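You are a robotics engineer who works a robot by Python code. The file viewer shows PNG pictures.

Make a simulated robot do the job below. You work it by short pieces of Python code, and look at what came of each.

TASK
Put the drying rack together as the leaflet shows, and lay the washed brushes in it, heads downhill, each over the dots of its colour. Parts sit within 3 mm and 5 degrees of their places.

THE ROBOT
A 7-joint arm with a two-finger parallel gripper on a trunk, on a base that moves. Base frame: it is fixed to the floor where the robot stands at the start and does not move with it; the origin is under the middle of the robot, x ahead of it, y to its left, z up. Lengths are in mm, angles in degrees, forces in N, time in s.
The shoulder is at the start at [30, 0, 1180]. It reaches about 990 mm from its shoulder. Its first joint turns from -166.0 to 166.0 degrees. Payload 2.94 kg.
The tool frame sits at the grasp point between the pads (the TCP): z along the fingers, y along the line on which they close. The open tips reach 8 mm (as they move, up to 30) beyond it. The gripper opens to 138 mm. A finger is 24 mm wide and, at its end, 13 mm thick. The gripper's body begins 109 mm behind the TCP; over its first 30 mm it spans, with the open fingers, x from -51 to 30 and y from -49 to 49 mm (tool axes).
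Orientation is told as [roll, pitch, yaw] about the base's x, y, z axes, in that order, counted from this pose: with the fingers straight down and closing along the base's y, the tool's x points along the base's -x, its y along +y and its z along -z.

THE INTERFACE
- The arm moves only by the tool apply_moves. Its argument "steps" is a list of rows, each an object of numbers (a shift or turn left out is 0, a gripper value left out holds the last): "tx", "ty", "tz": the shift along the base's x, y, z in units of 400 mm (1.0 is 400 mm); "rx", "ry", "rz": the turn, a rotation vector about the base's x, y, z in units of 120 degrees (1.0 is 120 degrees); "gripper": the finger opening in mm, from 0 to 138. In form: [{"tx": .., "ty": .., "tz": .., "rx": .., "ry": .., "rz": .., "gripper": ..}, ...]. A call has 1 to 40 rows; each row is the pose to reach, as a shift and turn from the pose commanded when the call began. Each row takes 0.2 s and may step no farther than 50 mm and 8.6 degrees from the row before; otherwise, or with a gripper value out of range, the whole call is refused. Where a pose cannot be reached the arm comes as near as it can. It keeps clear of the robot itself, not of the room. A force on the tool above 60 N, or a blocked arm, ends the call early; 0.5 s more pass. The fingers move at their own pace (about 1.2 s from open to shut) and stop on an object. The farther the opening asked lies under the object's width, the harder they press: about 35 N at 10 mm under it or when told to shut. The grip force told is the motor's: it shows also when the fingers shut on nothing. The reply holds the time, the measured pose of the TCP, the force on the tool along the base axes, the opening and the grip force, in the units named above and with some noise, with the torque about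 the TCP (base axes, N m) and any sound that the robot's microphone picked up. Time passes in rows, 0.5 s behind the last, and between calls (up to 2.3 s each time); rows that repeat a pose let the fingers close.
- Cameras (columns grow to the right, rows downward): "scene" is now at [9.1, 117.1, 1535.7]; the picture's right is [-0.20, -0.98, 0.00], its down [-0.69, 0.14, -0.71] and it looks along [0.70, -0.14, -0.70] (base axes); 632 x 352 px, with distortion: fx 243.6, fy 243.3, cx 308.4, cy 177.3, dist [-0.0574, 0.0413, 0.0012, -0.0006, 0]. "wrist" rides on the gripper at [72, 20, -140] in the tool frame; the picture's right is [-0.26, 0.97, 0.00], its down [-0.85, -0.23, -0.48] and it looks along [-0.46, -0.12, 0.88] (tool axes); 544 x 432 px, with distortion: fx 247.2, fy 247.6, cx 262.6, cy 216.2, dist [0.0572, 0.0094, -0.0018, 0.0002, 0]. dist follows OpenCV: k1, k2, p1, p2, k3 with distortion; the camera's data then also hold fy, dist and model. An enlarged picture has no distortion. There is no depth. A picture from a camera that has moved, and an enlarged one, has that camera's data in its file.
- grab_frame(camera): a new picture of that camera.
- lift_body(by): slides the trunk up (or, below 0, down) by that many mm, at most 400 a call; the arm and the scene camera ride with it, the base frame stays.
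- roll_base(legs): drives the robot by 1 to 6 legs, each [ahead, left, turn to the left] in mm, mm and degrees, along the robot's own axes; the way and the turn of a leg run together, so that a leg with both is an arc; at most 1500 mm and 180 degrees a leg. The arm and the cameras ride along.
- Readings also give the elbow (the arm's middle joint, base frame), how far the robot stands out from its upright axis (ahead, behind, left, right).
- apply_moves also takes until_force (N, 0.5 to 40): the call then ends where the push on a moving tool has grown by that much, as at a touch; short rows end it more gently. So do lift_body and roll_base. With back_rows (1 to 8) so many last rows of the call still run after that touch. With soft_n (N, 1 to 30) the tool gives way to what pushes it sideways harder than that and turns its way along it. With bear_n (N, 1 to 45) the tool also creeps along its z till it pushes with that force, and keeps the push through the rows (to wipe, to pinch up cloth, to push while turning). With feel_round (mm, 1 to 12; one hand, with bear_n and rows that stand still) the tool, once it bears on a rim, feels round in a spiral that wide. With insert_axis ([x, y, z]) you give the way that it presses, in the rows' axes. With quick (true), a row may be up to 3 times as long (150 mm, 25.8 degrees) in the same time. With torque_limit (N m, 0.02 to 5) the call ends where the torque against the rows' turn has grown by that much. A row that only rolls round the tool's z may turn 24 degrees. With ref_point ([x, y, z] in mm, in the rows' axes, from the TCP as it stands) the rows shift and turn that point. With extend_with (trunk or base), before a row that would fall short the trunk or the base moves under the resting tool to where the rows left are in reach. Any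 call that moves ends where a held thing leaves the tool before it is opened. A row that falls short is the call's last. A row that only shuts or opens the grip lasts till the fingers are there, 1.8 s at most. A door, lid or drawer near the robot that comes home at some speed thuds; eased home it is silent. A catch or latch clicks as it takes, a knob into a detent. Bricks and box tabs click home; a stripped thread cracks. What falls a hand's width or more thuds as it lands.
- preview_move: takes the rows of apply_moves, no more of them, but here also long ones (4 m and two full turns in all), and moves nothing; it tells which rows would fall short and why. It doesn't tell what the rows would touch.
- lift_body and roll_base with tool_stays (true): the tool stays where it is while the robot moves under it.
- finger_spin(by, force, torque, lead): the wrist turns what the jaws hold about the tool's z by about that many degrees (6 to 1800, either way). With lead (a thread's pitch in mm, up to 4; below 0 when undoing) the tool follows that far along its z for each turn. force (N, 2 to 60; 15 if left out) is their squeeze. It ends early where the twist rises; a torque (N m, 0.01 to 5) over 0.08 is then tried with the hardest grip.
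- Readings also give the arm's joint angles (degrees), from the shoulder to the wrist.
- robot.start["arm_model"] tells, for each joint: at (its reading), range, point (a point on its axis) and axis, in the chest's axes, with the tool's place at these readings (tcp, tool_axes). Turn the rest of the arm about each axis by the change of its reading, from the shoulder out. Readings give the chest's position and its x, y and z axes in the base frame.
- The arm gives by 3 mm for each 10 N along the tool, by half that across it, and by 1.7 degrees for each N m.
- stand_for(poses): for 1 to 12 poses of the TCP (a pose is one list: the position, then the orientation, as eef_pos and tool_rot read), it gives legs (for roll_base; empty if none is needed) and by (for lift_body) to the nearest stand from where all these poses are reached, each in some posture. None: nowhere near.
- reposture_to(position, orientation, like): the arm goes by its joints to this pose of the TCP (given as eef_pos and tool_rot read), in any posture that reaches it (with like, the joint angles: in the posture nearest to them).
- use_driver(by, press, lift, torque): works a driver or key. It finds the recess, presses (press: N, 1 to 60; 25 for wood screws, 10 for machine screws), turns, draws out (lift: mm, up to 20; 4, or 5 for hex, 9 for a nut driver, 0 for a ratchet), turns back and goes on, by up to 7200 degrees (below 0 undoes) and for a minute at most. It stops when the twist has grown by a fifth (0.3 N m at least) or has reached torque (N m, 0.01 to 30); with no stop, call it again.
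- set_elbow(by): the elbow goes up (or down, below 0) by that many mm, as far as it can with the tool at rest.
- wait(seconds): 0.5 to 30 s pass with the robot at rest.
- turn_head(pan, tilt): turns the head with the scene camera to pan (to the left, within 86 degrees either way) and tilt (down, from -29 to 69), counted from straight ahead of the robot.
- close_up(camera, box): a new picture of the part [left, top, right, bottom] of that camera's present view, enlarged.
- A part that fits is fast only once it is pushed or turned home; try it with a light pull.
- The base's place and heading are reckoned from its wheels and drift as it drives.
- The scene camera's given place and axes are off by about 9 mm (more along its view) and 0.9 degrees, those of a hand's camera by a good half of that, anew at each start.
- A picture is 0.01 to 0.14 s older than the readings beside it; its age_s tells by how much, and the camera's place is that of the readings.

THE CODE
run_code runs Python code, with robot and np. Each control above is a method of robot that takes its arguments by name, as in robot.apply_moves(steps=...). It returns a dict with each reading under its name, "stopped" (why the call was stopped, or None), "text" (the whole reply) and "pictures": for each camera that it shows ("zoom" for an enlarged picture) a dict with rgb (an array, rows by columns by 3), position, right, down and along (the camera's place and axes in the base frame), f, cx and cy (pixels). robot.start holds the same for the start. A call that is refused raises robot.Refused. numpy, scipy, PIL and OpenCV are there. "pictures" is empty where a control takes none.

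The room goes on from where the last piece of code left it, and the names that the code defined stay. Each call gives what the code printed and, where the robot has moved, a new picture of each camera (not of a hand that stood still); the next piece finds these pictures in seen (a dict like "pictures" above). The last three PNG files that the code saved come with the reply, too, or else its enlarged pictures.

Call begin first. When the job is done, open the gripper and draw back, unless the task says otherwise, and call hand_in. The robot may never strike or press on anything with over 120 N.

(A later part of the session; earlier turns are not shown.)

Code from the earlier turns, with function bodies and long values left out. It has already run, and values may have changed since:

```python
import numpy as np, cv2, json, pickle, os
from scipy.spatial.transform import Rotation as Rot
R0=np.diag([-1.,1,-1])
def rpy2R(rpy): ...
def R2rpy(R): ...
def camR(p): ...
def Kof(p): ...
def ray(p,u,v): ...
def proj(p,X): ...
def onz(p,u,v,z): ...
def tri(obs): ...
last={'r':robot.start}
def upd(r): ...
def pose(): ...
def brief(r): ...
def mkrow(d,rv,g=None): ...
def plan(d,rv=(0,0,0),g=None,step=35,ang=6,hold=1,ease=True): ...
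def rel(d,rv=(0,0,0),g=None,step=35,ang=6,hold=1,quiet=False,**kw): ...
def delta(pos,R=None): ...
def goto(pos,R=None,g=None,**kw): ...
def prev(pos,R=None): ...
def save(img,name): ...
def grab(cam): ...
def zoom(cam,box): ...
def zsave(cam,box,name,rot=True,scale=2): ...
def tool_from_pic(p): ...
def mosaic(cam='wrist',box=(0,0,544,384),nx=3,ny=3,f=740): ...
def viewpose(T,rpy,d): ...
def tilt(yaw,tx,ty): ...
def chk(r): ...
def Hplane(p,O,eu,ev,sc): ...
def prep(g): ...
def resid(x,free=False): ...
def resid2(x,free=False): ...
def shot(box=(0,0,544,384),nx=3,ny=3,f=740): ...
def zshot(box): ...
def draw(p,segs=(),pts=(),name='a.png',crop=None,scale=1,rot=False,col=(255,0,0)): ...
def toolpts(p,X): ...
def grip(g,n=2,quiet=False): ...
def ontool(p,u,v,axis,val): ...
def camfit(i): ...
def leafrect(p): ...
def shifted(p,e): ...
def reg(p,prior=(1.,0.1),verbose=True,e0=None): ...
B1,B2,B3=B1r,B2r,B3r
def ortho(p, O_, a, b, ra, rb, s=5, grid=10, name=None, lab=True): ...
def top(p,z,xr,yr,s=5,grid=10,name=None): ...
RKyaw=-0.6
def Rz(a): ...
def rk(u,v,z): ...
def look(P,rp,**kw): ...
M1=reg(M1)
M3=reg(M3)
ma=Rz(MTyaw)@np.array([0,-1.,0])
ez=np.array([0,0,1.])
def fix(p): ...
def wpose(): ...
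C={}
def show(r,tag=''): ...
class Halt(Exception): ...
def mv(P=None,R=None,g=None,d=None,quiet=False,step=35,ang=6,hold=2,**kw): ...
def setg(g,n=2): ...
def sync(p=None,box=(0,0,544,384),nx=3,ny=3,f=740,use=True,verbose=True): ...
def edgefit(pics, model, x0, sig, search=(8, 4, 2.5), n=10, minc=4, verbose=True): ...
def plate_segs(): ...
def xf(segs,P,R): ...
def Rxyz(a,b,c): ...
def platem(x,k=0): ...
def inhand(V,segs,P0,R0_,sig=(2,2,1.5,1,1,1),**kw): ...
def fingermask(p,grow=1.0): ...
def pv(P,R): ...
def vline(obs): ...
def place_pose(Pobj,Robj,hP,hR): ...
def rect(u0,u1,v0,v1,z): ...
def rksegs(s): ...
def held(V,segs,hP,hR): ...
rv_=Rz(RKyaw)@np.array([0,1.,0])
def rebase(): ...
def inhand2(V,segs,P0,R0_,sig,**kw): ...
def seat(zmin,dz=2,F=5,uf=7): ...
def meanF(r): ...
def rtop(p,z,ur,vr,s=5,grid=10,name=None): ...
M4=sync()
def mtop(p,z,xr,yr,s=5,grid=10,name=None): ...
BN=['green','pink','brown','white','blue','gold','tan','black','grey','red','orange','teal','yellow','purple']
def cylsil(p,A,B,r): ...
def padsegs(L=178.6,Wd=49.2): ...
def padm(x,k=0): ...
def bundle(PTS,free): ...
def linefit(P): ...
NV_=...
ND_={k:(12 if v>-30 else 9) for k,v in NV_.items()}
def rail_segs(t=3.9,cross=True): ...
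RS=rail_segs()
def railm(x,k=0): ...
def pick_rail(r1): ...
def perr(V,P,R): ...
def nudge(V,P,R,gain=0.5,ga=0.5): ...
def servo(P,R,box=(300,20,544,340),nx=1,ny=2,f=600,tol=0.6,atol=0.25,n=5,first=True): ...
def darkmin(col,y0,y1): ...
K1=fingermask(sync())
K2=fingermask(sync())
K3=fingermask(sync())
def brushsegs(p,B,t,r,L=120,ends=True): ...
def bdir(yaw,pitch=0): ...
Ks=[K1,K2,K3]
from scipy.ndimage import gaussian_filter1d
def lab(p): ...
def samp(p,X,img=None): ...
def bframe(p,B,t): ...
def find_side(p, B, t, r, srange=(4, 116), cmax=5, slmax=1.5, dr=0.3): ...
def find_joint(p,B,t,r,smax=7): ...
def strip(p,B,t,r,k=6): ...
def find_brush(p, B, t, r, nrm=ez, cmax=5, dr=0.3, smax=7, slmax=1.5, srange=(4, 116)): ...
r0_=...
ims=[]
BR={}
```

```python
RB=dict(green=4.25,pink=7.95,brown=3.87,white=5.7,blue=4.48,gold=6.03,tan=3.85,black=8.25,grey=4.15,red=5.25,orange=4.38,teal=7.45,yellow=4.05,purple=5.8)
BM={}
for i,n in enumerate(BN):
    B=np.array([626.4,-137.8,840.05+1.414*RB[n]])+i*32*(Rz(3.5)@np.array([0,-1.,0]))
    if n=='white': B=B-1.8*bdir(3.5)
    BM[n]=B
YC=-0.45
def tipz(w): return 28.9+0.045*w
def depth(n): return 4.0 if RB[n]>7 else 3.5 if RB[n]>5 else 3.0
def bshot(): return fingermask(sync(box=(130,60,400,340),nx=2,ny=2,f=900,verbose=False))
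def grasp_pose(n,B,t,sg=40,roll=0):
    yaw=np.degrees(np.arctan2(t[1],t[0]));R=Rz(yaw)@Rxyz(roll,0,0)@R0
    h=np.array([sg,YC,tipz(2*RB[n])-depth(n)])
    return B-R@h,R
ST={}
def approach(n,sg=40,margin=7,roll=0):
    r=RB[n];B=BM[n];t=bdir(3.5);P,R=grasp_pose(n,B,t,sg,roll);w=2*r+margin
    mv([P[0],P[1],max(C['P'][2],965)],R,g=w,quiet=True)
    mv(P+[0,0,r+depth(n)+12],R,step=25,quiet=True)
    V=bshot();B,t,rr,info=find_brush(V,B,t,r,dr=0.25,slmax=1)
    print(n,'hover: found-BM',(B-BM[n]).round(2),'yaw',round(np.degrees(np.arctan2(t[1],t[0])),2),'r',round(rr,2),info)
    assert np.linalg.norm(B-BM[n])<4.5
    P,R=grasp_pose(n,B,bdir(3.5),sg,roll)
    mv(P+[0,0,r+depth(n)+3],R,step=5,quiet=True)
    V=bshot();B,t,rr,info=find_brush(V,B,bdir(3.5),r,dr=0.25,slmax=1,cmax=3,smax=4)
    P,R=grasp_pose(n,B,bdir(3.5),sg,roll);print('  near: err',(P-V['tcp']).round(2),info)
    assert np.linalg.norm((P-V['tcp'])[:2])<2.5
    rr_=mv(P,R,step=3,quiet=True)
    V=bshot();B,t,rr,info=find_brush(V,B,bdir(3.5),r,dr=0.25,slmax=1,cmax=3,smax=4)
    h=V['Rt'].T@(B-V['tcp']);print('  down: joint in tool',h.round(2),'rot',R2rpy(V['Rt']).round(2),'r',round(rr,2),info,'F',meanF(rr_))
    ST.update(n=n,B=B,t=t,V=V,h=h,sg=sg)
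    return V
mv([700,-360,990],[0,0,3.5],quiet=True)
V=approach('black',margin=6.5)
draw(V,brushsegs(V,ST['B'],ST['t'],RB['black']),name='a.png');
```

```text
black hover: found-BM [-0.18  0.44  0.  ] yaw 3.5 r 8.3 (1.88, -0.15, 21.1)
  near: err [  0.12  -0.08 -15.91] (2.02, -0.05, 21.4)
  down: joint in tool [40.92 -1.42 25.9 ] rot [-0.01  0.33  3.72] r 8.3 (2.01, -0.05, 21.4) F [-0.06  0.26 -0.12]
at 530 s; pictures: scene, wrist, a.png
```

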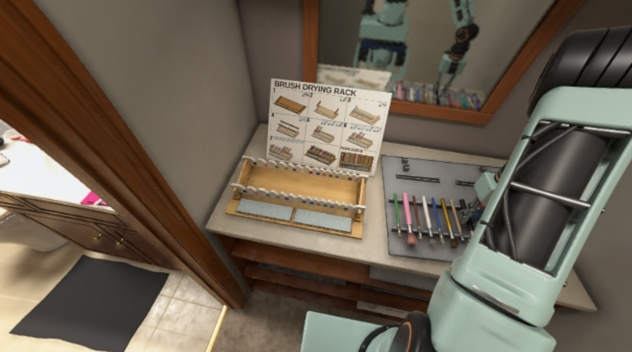

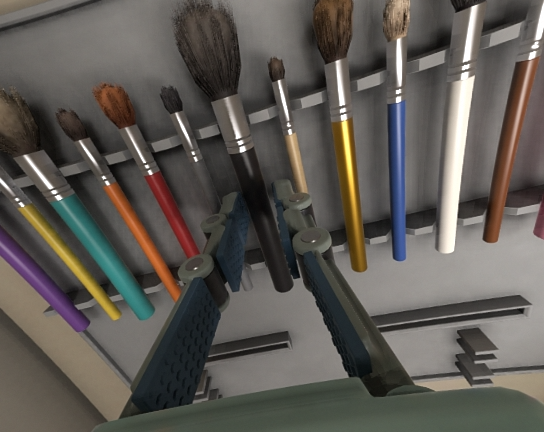

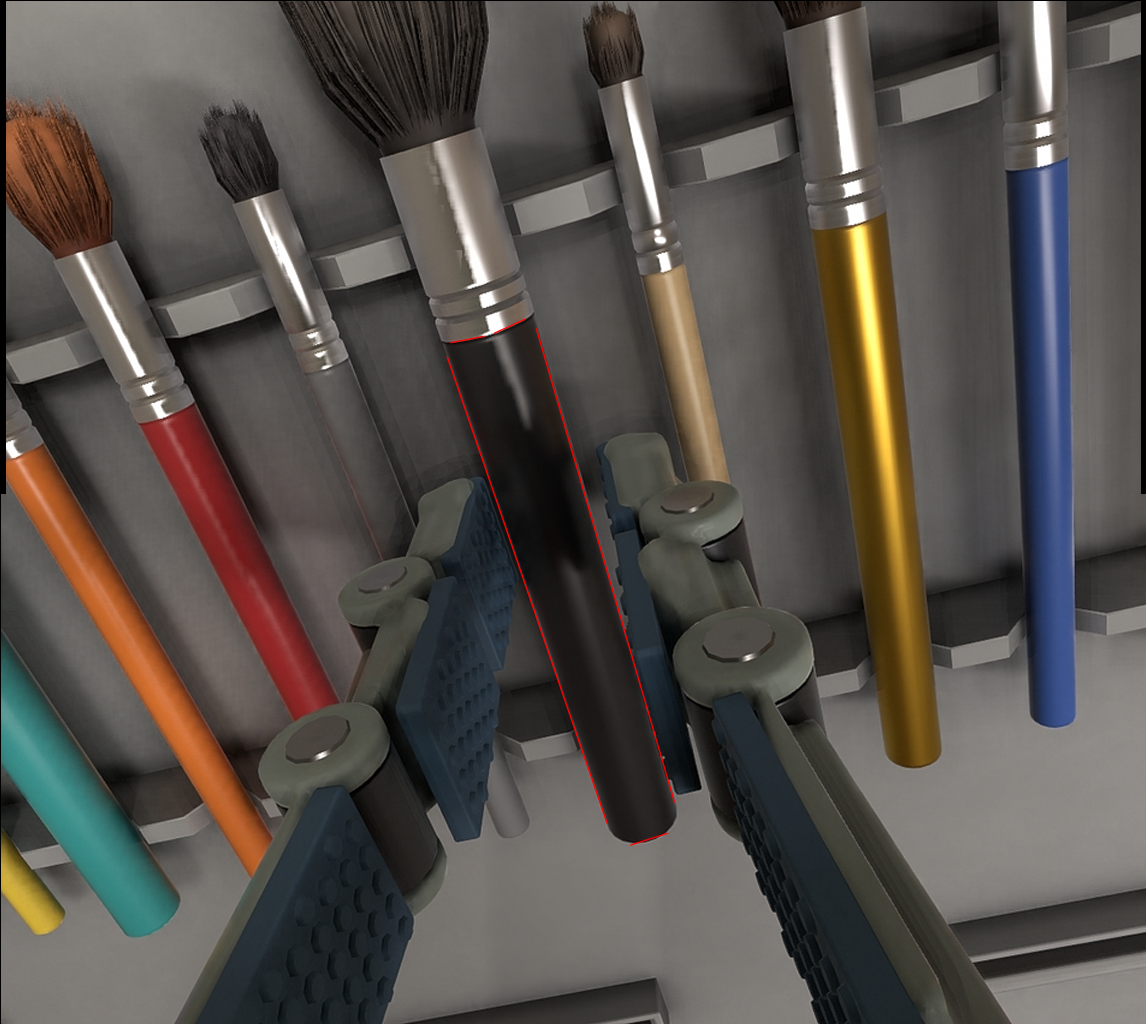

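```python
def grab_brush(squeeze=5):
    n=ST['n'];r=RB[n];V=ST['V'];B=ST['B']
    hm=V['Rt'].T@(B+ST['sg']*bdir(3.5)-V['tcp'])
    if abs(hm[1]-YC)>0.7: mv(d=V['Rt'][:,1]*(hm[1]-YC)*0.9,step=2,quiet=True)
    rr_=upd(robot.apply_moves(steps=[dict(gripper=float(max(0,2*r-squeeze)))]*3))
    w=rr_['grip_width'];print('  grip w',w,'gf',rr_['gripper_force'],'F',meanF(rr_))
    assert abs(w-2*r)<2.0 and rr_['gripper_force']>4
    V=bshot();tt=V['Rt'].T@bdir(3.5);hz=(V['Rt'].T@(B-V['tcp']))[2]*0.5+ST['h'][2]*0.5
    mv(d=[0,0,16],step=4,quiet=True)
    rr_=mv(d=[0,0,95],step=25,quiet=True)
    V=bshot()
    h0=np.array([ST['h'][0],YC,hz]);nrm=V['Rt'][:,2]-V['Rt']@tt*tt[2]
    Bh,th,rr,info=find_brush(V,V['tcp']+V['Rt']@h0,V['Rt']@tt,r,nrm=nrm,dr=0.25,slmax=1.5,cmax=2,smax=4)
    hB=V['Rt'].T@(Bh-V['tcp']);ht=V['Rt'].T@th
    print('  in hand',hB.round(2),ht.round(4).tolist(),'r',round(rr,2),info,'w',rr_['grip_width'])
    ST.update(hB=hB,ht=ht,Vh=V,w=rr_['grip_width'])
    return V,Bh,th
V,Bh,th=grab_brush()
draw(V,brushsegs(V,Bh,th,RB['black']),name='a.png');save(strip(V,Bh,th,RB['black']),'b.png')
```

```text
grip w 17.1 gf 14.9 F [-0.1   0.31 -0.08]
  in hand [40.07 -0.36 25.96] [-1.0, -0.0017, -0.0044] r 8.35 (1.84, 0.85, 21.5) w 16.6
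at 536 s; pictures: scene, wrist, a.png, b.png
```

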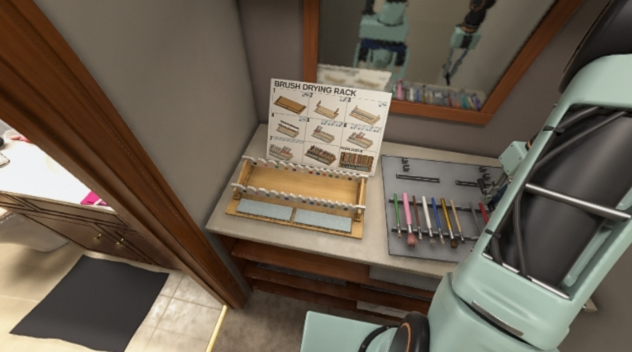

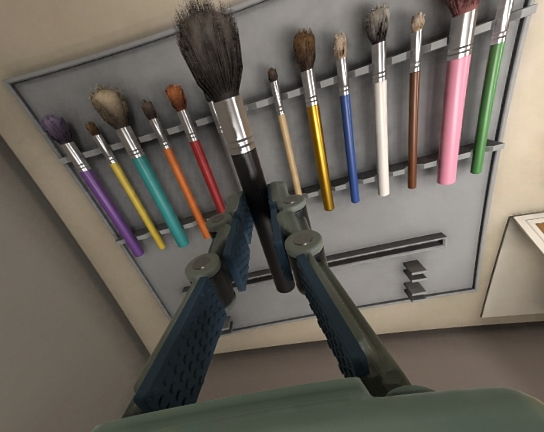

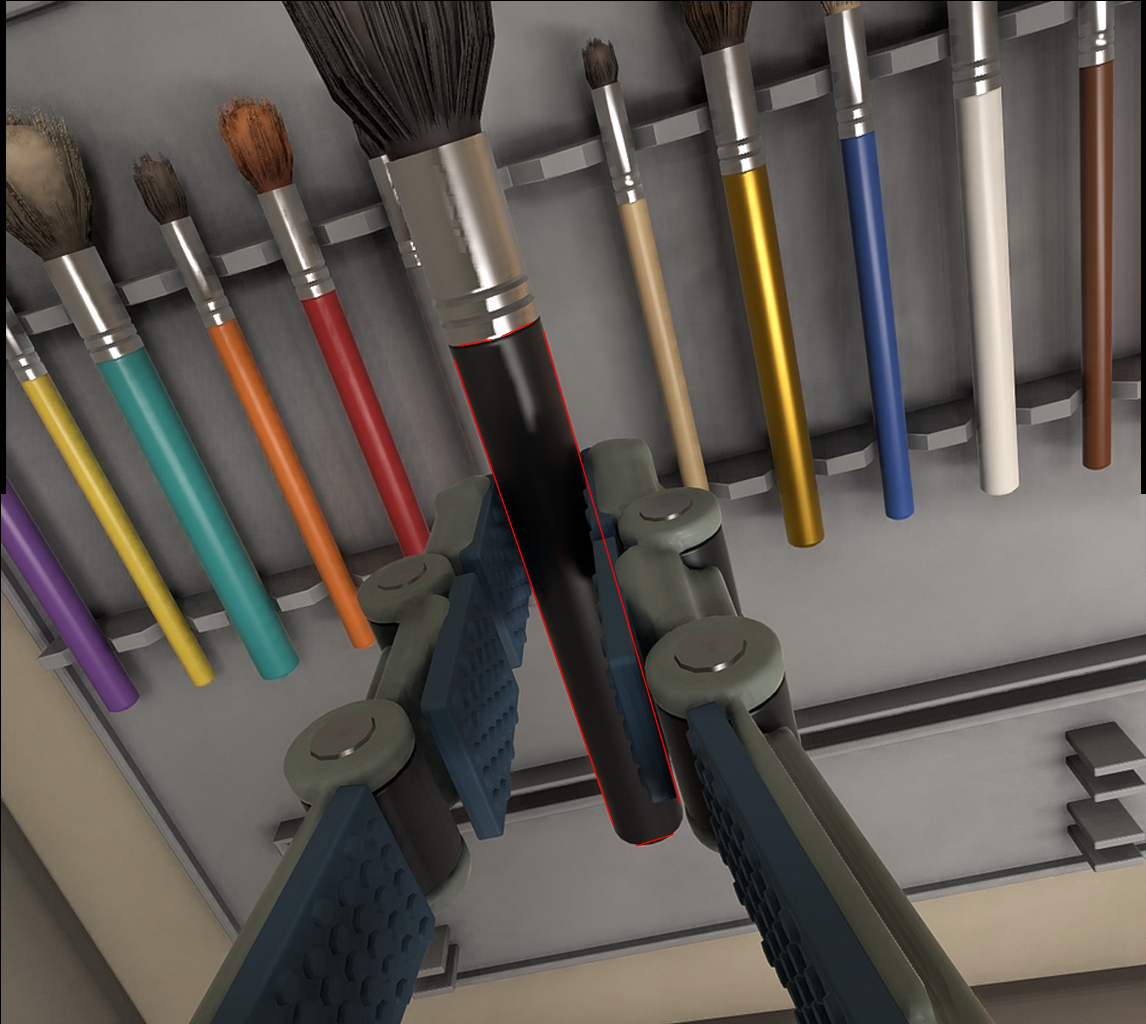

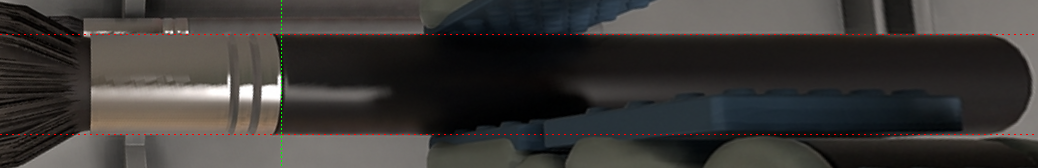

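```python
RB['black']=8.4
SL=np.degrees(np.arctan(19.9/109.9))
def seat_of(n):
    r=RB[n];z=886.9-ND_[n]+1.426*r+21*np.tan(np.radians(SL))
    return rk(-38.9,NV_[n],z),bdir(RKyaw,SL)
def place_tool(n,roll=0,dv=0):
    B,t=seat_of(n);B=B+dv*rv_
    R=Rxyz(0,-SL,RKyaw)@Rxyz(roll,0,0)@R0
    a=R@ST['ht'];ax=np.cross(a,t);R=Rot.from_rotvec(ax).as_matrix()@R
    return B-R@ST['hB'],R
def rshot(use=True,verbose=False): return fingermask(sync(box=(60,40,480,380),nx=2,ny=2,f=700,verbose=verbose,use=use))
RAILS=list(xf(RS,rk(-55.9,0,886.9),Rz(RKyaw-90)))+list(xf(RS,rk(53.9,0,906.8),Rz(RKyaw-90)))
def rackreg(V,verbose=False):
    # refine the camera pose on the two rails when the leaflet is out of view
    def m(x,k):
        q=shifted(V,x);Rd=V['Rt']@q['Rt'].T
        return (np.array(RAILS)-q['tcp'])@Rd.T+V['tcp']
    x=edgefit([V],m,np.zeros(6),[1,1,1,.1,.1,.1],search=(6,3),n=2,verbose=verbose)
    return dict(shifted(V,x),err=x)
def rsync(use=True):
    V=rshot(use=False)
    src='leaf'
    if V['err'] is None: V=rackreg(V);src='rails'
    if use: C['P'],C['R']=V['tcp'].copy(),V['Rt'].copy()
    V['src']=src
    return V
def heldpose(V): return V['tcp']+V['Rt']@ST['hB'],V['Rt']@ST['ht']
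def seat_err(n,B,t):
    Bs,ts=seat_of(n);Rr=Rxyz(0,-SL,RKyaw)
    return Rr.T@(B-Bs),Rr.T@(B+110*t-Bs-110*ts)
def carry(roll=0,dv=0):
    n=ST['n'];P,R=place_tool(n,roll,dv);ST.update(P=P,R=R)
    mv([C['P'][0],C['P'][1],max(C['P'][2],985)],quiet=True) if C['P'][2]<984 else None
    mv([P[0]-5,P[1],985],R,quiet=True)
    r=mv(P+[0,0,25],R,step=20,quiet=True)
    V=rsync();Bh,th=heldpose(V)
    B2_,t2,rr,info=find_brush(V,Bh,th,RB[n],nrm=V['Rt'][:,2],dr=0.25,slmax=1.5,cmax=2,smax=4)
    print('  hover',V['src'],'in-hand drift',(V['Rt'].T@(B2_-Bh)).round(2),info,'seat err',[e.round(2) for e in seat_err(n,Bh,th)],'w',r['grip_width'],'elb',r['elbow'])
    return V
V=carry()
draw(V,RAILS+brushsegs(V,*heldpose(V),RB['black']),name='a.png');
```

```text
hover leaf in-hand drift [ 0.05 -0.17  0.  ] (2.0, -0.05, 18.3) seat err [array([ 3.11, -2.32, 23.74]), array([ 3.11, -2.5 , 23.86])] w 16.6 elb [400.3, 182.1, 1374.6]
at 543 s; pictures: scene, wrist, a.png
```

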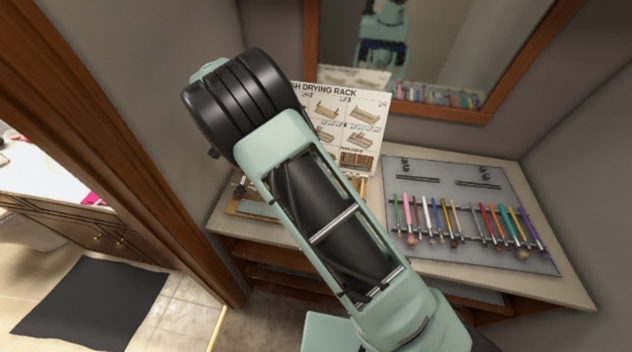

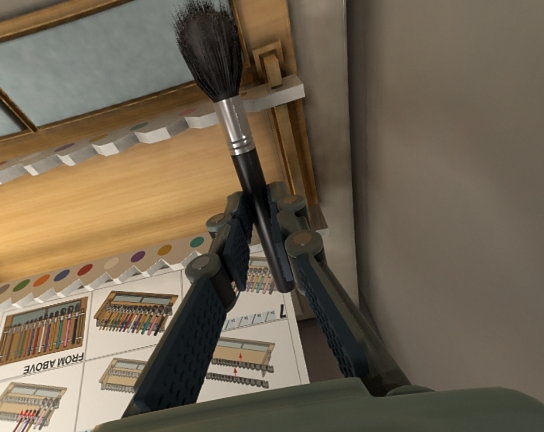

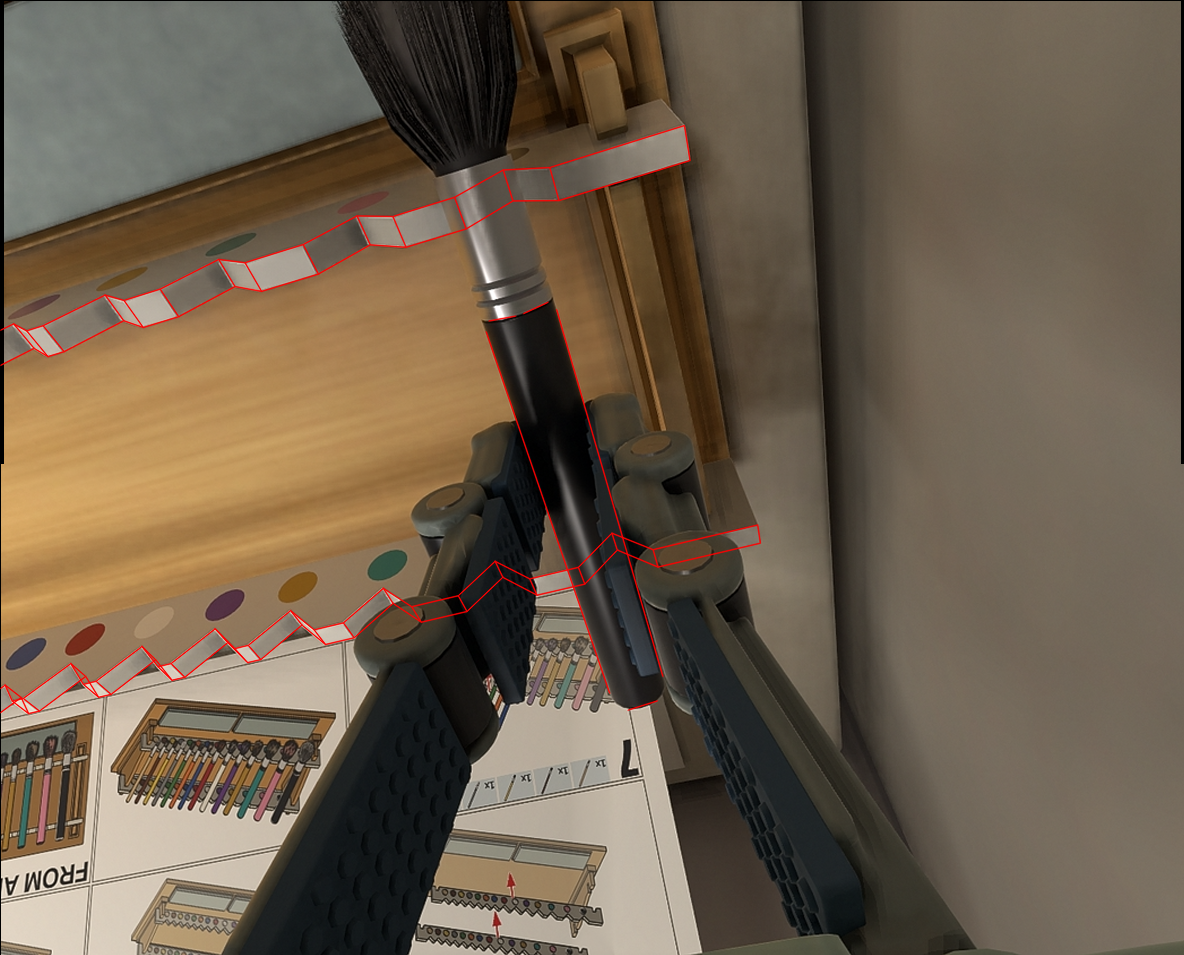

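```python
def lower(gap=0.4,tol=0.6):
    n=ST['n'];P,R=ST['P'],ST['R']
    mv(P+[0,0,6],R,step=8,quiet=True)
    V=rsync();d,a=perr(V,P+[0,0,6],R);print('  +6:',V['src'],d.round(2),a.round(2))
    Rk=C['R'] if np.abs(a).max()<0.45 else R
    # keep the brush's middle on target even if the wrist is a little off
    hm=ST['hB']+ST['sg']*ST['ht'];Pm=P+R@hm
    Pk=Pm-Rk@hm
    r=mv(Pk+[0,0,gap],Rk,step=2,quiet=True)
    for i in range(3):
        V=rsync();e=Pm+[0,0,gap]-(V['tcp']+V['Rt']@hm)
        print('  low:',V['src'],'miss',e.round(2),'seat err',[x.round(2) for x in seat_err(n,*heldpose(V))],'F',meanF(last['r']))
        if np.abs(e).max()<tol or i==2: break
        mv(d=e*0.8,step=1,quiet=True)
    return V
V=lower()
draw(V,RAILS+brushsegs(V,*heldpose(V),RB['black']),name='a.png');
```

```text
+6: leaf [-0.99  0.03 -0.52] [0.3  0.11 0.07]
  low: leaf miss [ 0.97 -0.45 -1.  ] seat err [array([-0.71,  0.45,  1.46]), array([-0.71,  0.42,  1.71])] F [ 0.1  -0.06 -0.69]
  low: leaf miss [ 1.11 -0.03  0.15] seat err [array([-1.05,  0.05,  0.36]), array([-1.05, -0.05,  0.58])] F [ 0.16 -0.85  1.97]
  low: leaf miss [ 0.32 -0.06 -0.07] seat err [array([-0.24,  0.07,  0.44]), array([-0.24,  0.04,  0.65])] F [-0.5  -0.36 -0.11]
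at 550 s; pictures: scene, wrist, a.png
```

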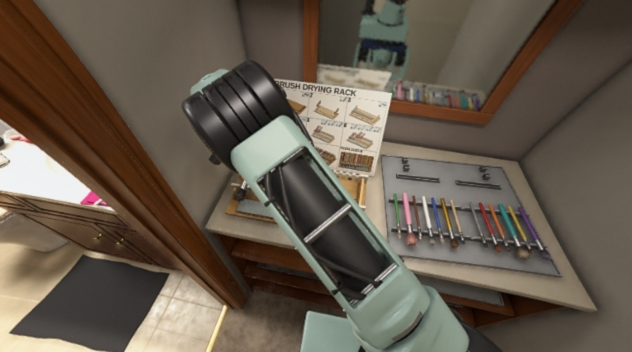

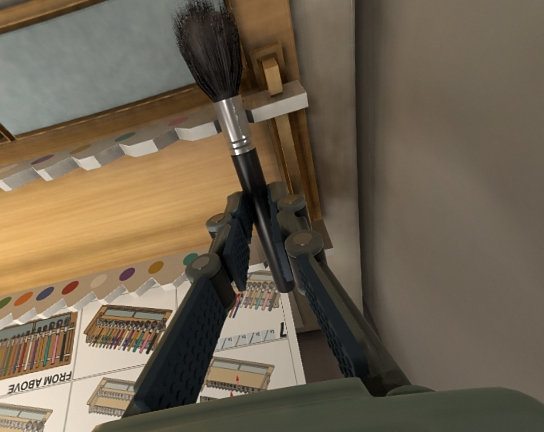

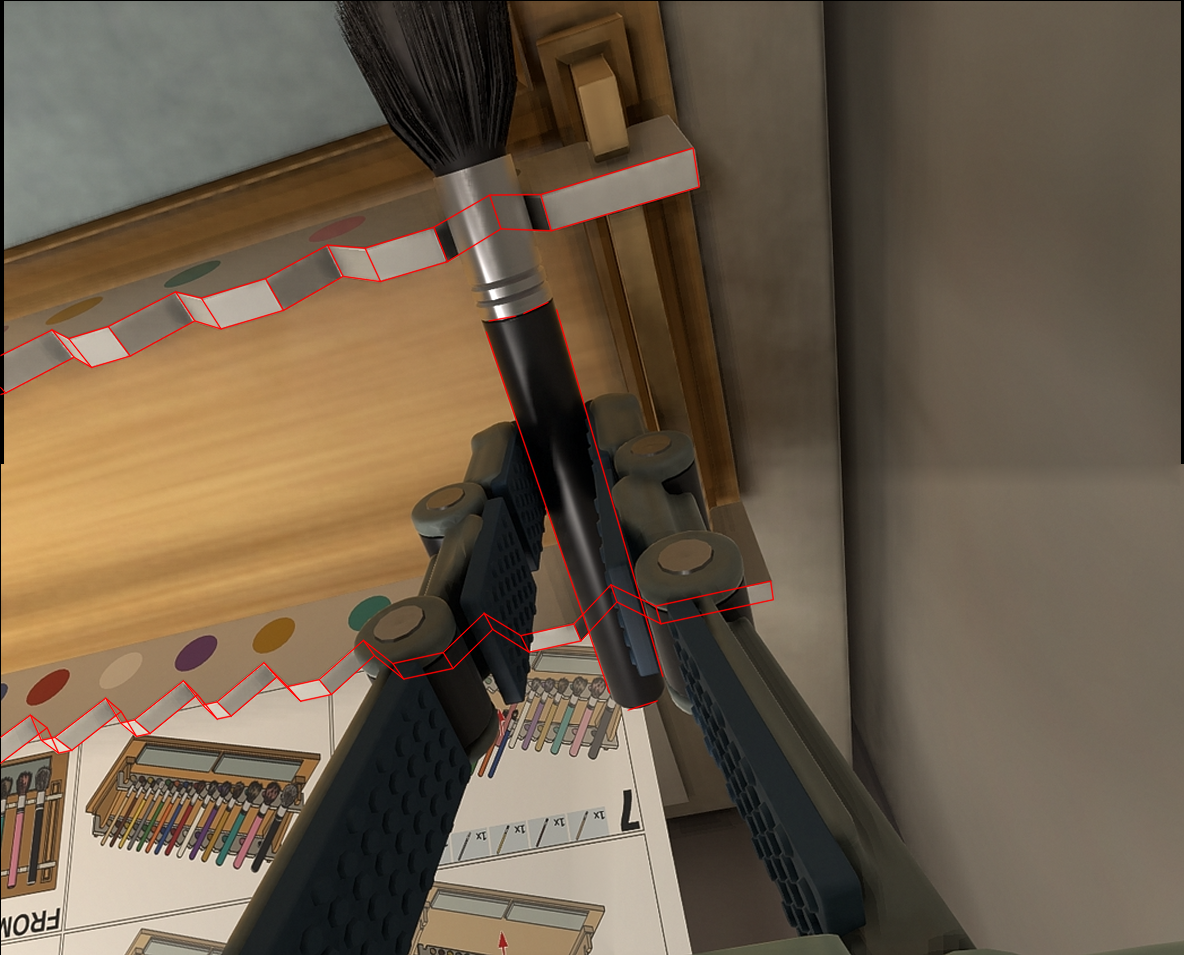

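```python
def measure(V,n,ims=None,verbose=True):
    Bs,ts=seat_of(n);nrm=np.cross(ts,rv_);nrm/=np.linalg.norm(nrm)
    B,t,rr,info=find_brush(V,Bs,ts,RB[n],nrm=nrm,dr=0.3,slmax=1.5,cmax=3,smax=7)
    e0,e1=seat_err(n,B,t)
    if verbose: print('  %-7s along %.2f side %.2f / %.2f r %.2f'%(n,e0[0],e0[1],e1[1],rr),info)
    if ims is not None: ims.append(strip(V,B,t,rr,4))
    return e0,e1
def release(extra=4.5):
    n=ST['n']
    r=upd(robot.apply_moves(steps=[dict(gripper=float(ST['w']+extra))]*3))
    print('  open w',r['grip_width'],'F',meanF(r))
    up=-C['R'][:,2]
    mv(d=up*14,step=2.5,quiet=True)
    mv(d=[0,0,26],step=10,quiet=True)
    V=rsync();measure(V,n)
    return V
V=release()
upd(robot.wait(seconds=20));V=rsync();ims=[];measure(V,'black',ims)
draw(V,brushsegs(V,*seat_of('black'),RB['black']),name='a.png');
```

```text
open w 20.7 F [ 0.14 -0.21  0.02]
  black   along -0.10 side -0.15 / -0.15 r 8.30 (2.78, -0.1, 19.8)
  black   along -0.10 side -0.15 / -0.15 r 8.30 (2.79, -0.1, 20.0)
at 576 s; pictures: scene, wrist, a.png
```

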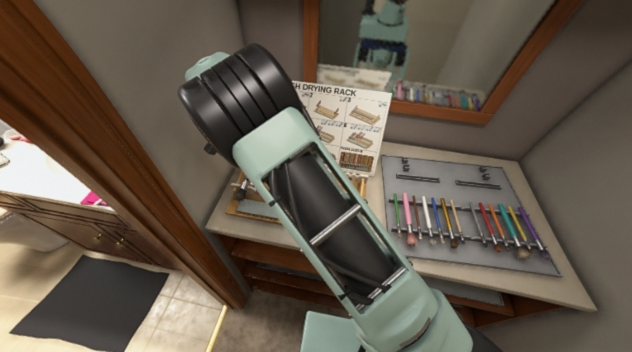

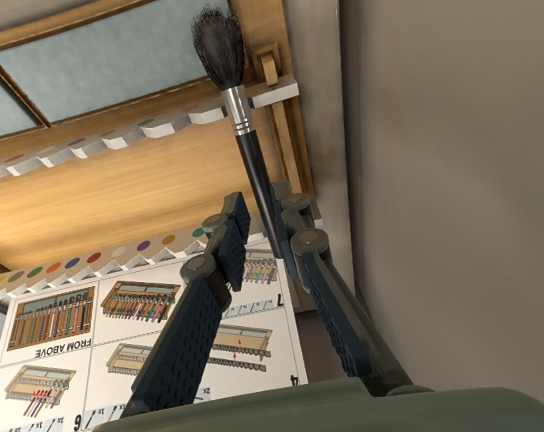

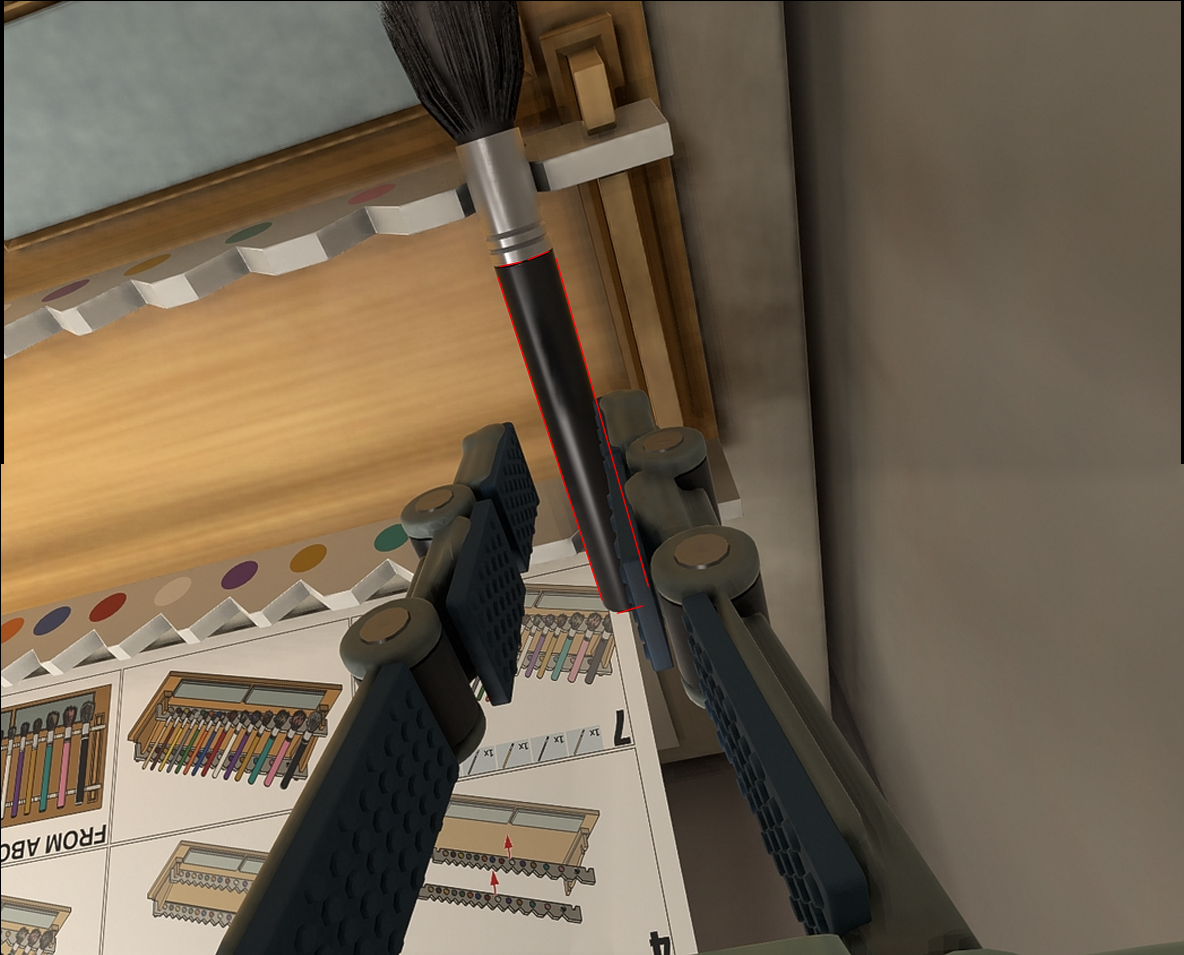

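```python
def do_brush(n,roll=0,margin=6.5,extra=4.5,sg=40,dv=0,gap=0.5,stop_before_release=False):
    if C['P'][2]<984: mv([C['P'][0],C['P'][1],985],quiet=True)
    approach(n,sg=sg,margin=margin)
    grab_brush()
    carry(roll,dv)
    V=lower(gap)
    if stop_before_release: return V
    return release(extra)
V=do_brush('pink')
draw(V,brushsegs(V,*seat_of('pink'),RB['pink']),name='a.png');
```

```text
pink hover: found-BM [-0.25  0.04  0.  ] yaw 3.5 r 7.9 (2.08, -0.25, 14.7)
  near: err [ -0.07   0.09 -15.05] (2.22, 0.4, 14.6)
  down: joint in tool [39.69 -0.59 25.18] rot [-0.01 -0.13  3.3 ] r 7.95 (2.38, 0.7, 14.7) F [ 0.03  0.34 -0.19]
  grip w 15.9 gf 14.9 F [ 0.01 -0.49  0.06]
  in hand [39.64 -0.5  25.11] [-1.0, 0.0035, 0.0025] r 7.85 (1.73, 0.05, 14.8) w 15.9
  hover leaf in-hand drift [0.   0.06 0.  ] (2.06, -0.0, 13.2) seat err [array([ 2.92, -0.28, 27.58]), array([ 2.91, -0.1 , 27.44])] w 15.9 elb [396.6, 161.1, 1399.1]
  +6: leaf [-0.2   0.14  0.11] [-0.15 -0.06 -0.12]
  low: leaf miss [ 0.32  0.18 -0.68] seat err [array([-0.11, -0.09,  1.22]), array([-0.11, -0.36,  1.21])] F [0.25 0.11 1.7 ]
  low: leaf miss [ 0.09  0.09 -0.6 ] seat err [array([0.11, 0.03, 1.1 ]), array([ 0.11, -0.31,  1.09])] F [-1.44 -0.42  4.41]
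  open w 20.7 F [ 0.17 -0.03 -0.03]
  pink    along 0.45 side -0.09 / -0.67 r 7.85 (2.61, 0.45, 13.6)
at 609 s; pictures: scene, wrist, a.png
```

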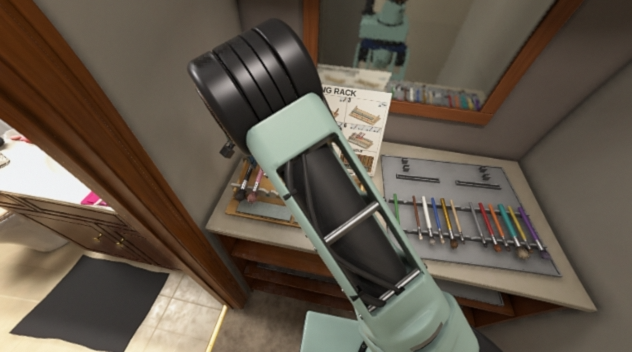

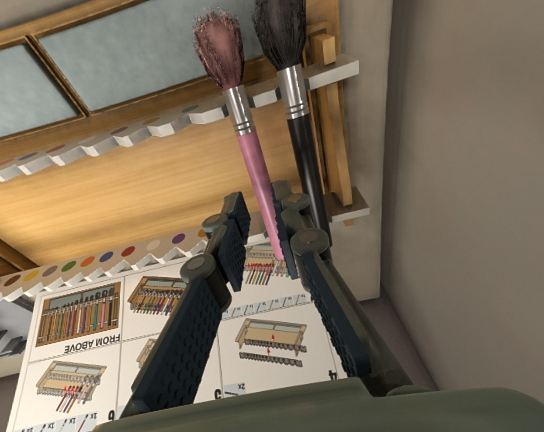

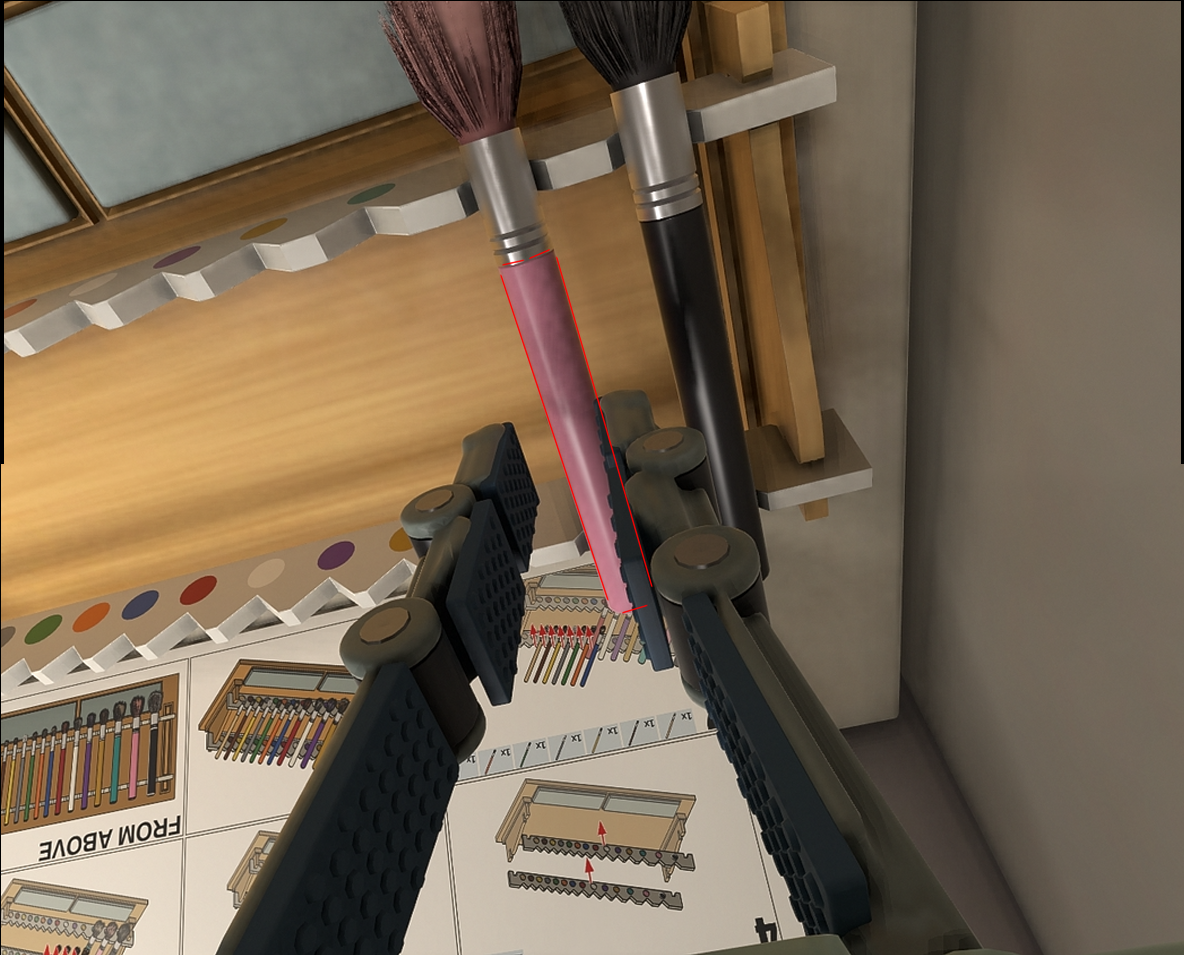

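```python
def lower(gap=0.8,tol=0.6):
    n=ST['n'];P,R=ST['P'],ST['R']
    mv(P+[0,0,7],R,step=8,quiet=True)
    V=rsync();d,a=perr(V,P+[0,0,7],R);print('  +7:',V['src'],d.round(2),a.round(2))
    Rk=C['R'] if np.abs(a).max()<0.45 else R
    hm=ST['hB']+ST['sg']*ST['ht'];Pm=P+R@hm
    if np.abs(d[:2]).max()>0.7 or Rk is R:
        mv(Pm-Rk@hm+[0,0,6],Rk,step=2,quiet=True);V=rsync();Rk=C['R']
    r=mv(Pm-Rk@hm+[0,0,gap],Rk,step=1.5,quiet=True)
    for i in range(3):
        V=rsync();e=Pm+[0,0,gap]-(V['tcp']+V['Rt']@hm);F=meanF(last['r'])
        print('  low:',V['src'],'miss',e.round(2),'seat err',[x.round(2) for x in seat_err(n,*heldpose(V))],'F',F)
        if F[2]>0.9: e[2]=max(e[2],0)
        if np.abs(e).max()<tol or i==2: break
        mv(d=e*0.8,step=1,quiet=True)
    return V
V=do_brush('teal');print(last['r']['elbow'])
draw(V,brushsegs(V,*seat_of('teal'),RB['teal']),name='a.png');
```

```text
teal hover: found-BM [-0.92 -0.51  0.  ] yaw 3.5 r 7.3 (1.95, -0.95, 16.0)
  near: err [  0.08  -0.6  -14.79] (1.91, 0.2, 15.3)
  down: joint in tool [39.64  0.26 25.94] rot [ 0.06 -0.08  3.58] r 7.45 (2.05, 0.6, 15.2) F [-0.05 -0.06 -0.38]
  grip w 15.2 gf 14.6 F [-0.22  0.39  0.31]
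  in hand [39.54 -0.3  26.01] [-1.0, -0.0006, 0.0016] r 7.35 (1.61, 0.1, 14.7) w 15.2
  hover leaf in-hand drift [ 0.   -0.11 -0.  ] (2.18, -0.0, 15.6) seat err [array([ 4.88, -1.51, 23.86]), array([ 4.88, -1.94, 23.73])] w 15.0 elb [398.9, 145.5, 1414.6]
  +7: leaf [ 0.95 -0.18 -0.43] [0.35 0.07 0.2 ]
  low: leaf miss [ 0.95 -0.01 -0.49] seat err [array([-0.75,  0.11,  1.11]), array([-0.75, -0.18,  1.19])] F [ 0.29 -0.43  0.05]
  low: leaf miss [ 1.02  0.02 -0.3 ] seat err [array([-0.86,  0.13,  0.96]), array([-0.87, -0.32,  0.98])] F [-0.34  0.32  1.72]
  low: leaf miss [ 0.59  0.22 -0.27] seat err [array([-0.44, -0.12,  0.86]), array([-0.44, -0.4 ,  0.85])] F [-1.55  0.82  2.6 ]
  open w 20.2 F [0.09 0.27 0.43]
  teal    along -0.25 side -0.25 / -0.44 r 7.35 (3.01, -0.25, 17.3)
[393.6, 143.0, 1419.0]
at 648 s; pictures: scene, wrist, a.png
```

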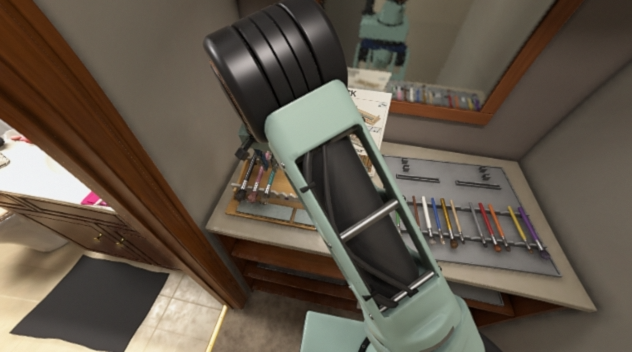

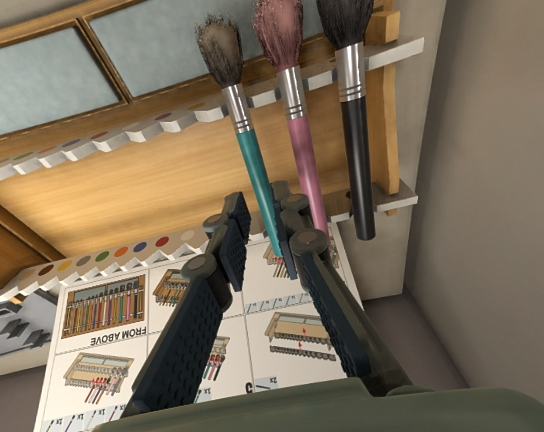

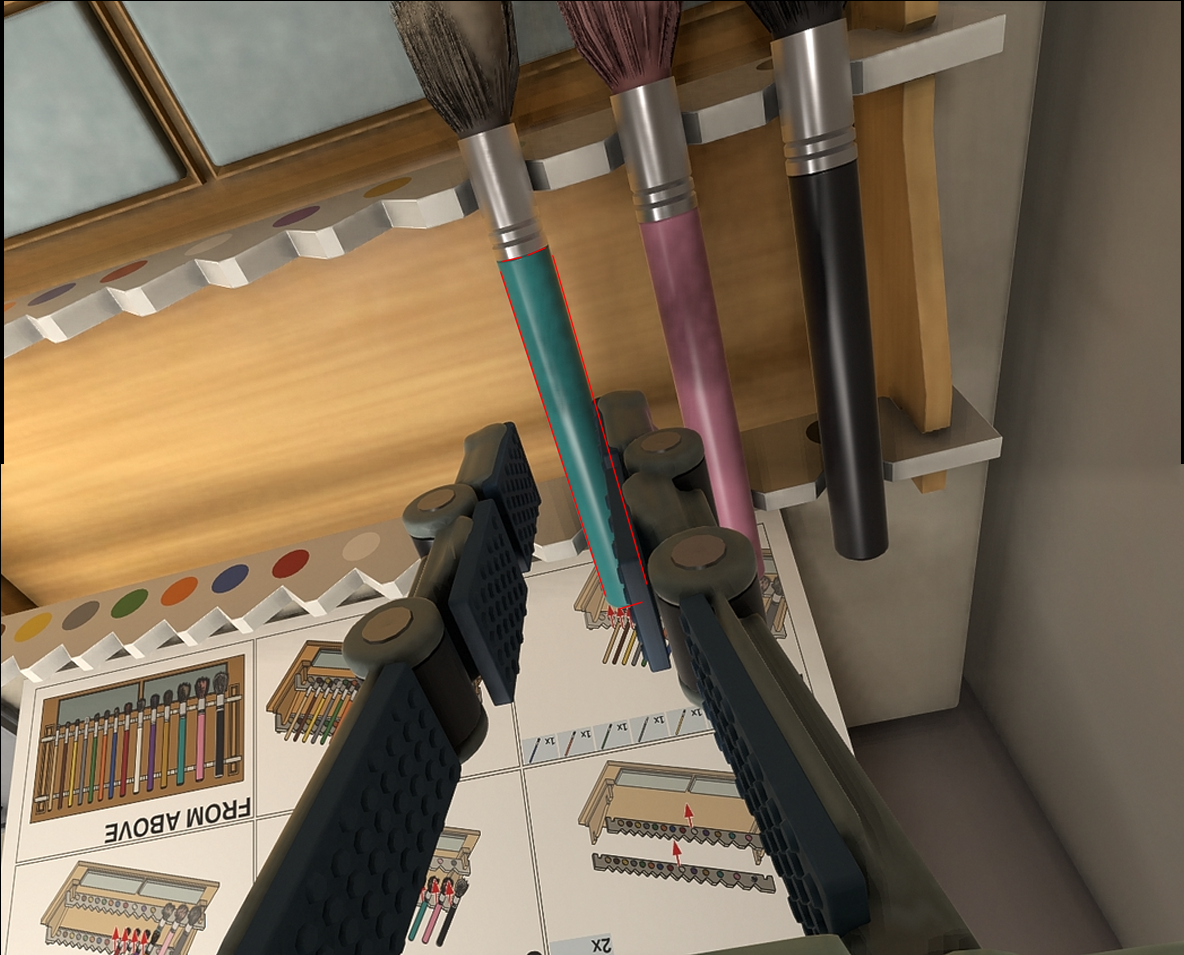

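```python
def lower(gap=1.2,tol=0.7):
    n=ST['n'];P,R=ST['P'],ST['R']
    mv(P+[0,0,8],R,step=8,quiet=True)
    V=rsync();d,a=perr(V,P+[0,0,8],R);print('  +8:',V['src'],d.round(2),a.round(2))
    Rk=C['R'] if np.abs(a).max()<0.45 else R
    hm=ST['hB']+ST['sg']*ST['ht'];Pm=P+R@hm
    mv(Pm-Rk@hm+[0,0,4.5],Rk,step=2,quiet=True);V=rsync();Rk=C['R']
    print('  +4.5: miss',(Pm+[0,0,4.5]-(V['tcp']+V['Rt']@hm)).round(2))
    r=mv(Pm-Rk@hm+[0,0,gap],Rk,step=1.5,quiet=True)
    for i in range(3):
        V=rsync();e=Pm+[0,0,gap]-(V['tcp']+V['Rt']@hm);F=meanF(last['r'])
        print('  low:',V['src'],'miss',e.round(2),'seat err',[x.round(2) for x in seat_err(n,*heldpose(V))],'F',F)
        if F[2]>0.9: e[2]=max(e[2],0)
        if np.abs(e).max()<(tol if F[2]<0.9 else 1.1) or i==2: break
        mv(d=e*0.8,step=1,quiet=True)
    return V
V=do_brush('gold',gap=1.2)
draw(V,brushsegs(V,*seat_of('gold'),RB['gold']),name='a.png');
```

```text
gold hover: found-BM [-0.33  0.43  0.  ] yaw 3.5 r 6.03 (2.14, -0.3, 20.6)
  near: err [ -0.69   0.27 -12.12] (2.13, 0.4, 19.6)
  down: joint in tool [39.08 -0.21 27.36] rot [0.1  0.03 3.95] r 6.13 (2.27, 0.2, 19.2) F [ 0.02  0.07 -0.46]
  grip w 12.5 gf 14.7 F [ 0.01 -0.5   0.32]
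  in hand [39.13 -0.26 27.32] [-1.0, -0.002, 0.0021] r 5.98 (2.0, -0.05, 19.2) w 12.5
  hover leaf in-hand drift [ 0.   -0.11 -0.  ] (2.32, -0.0, 18.4) seat err [array([ 4.36, -0.1 , 25.89]), array([ 4.35, -0.54, 26.14])] w 12.5 elb [396.6, 126.3, 1430.6]
  +8: leaf [ 0.32 -0.06  0.27] [0.14 0.21 0.15]
  +4.5: miss [ 0.16 -0.04  0.02]
  low: leaf miss [ 0.17  0.39 -0.18] seat err [array([ 0.08, -0.26,  1.32]), array([ 0.08, -0.63,  1.52])] F [0.14 0.69 1.35]
  open w 16.7 F [-0.12  0.    0.37]
  gold    along 0.25 side -0.36 / -0.07 r 6.08 (2.53, 0.25, 17.8)
at 682 s; pictures: scene, wrist, a.png
```

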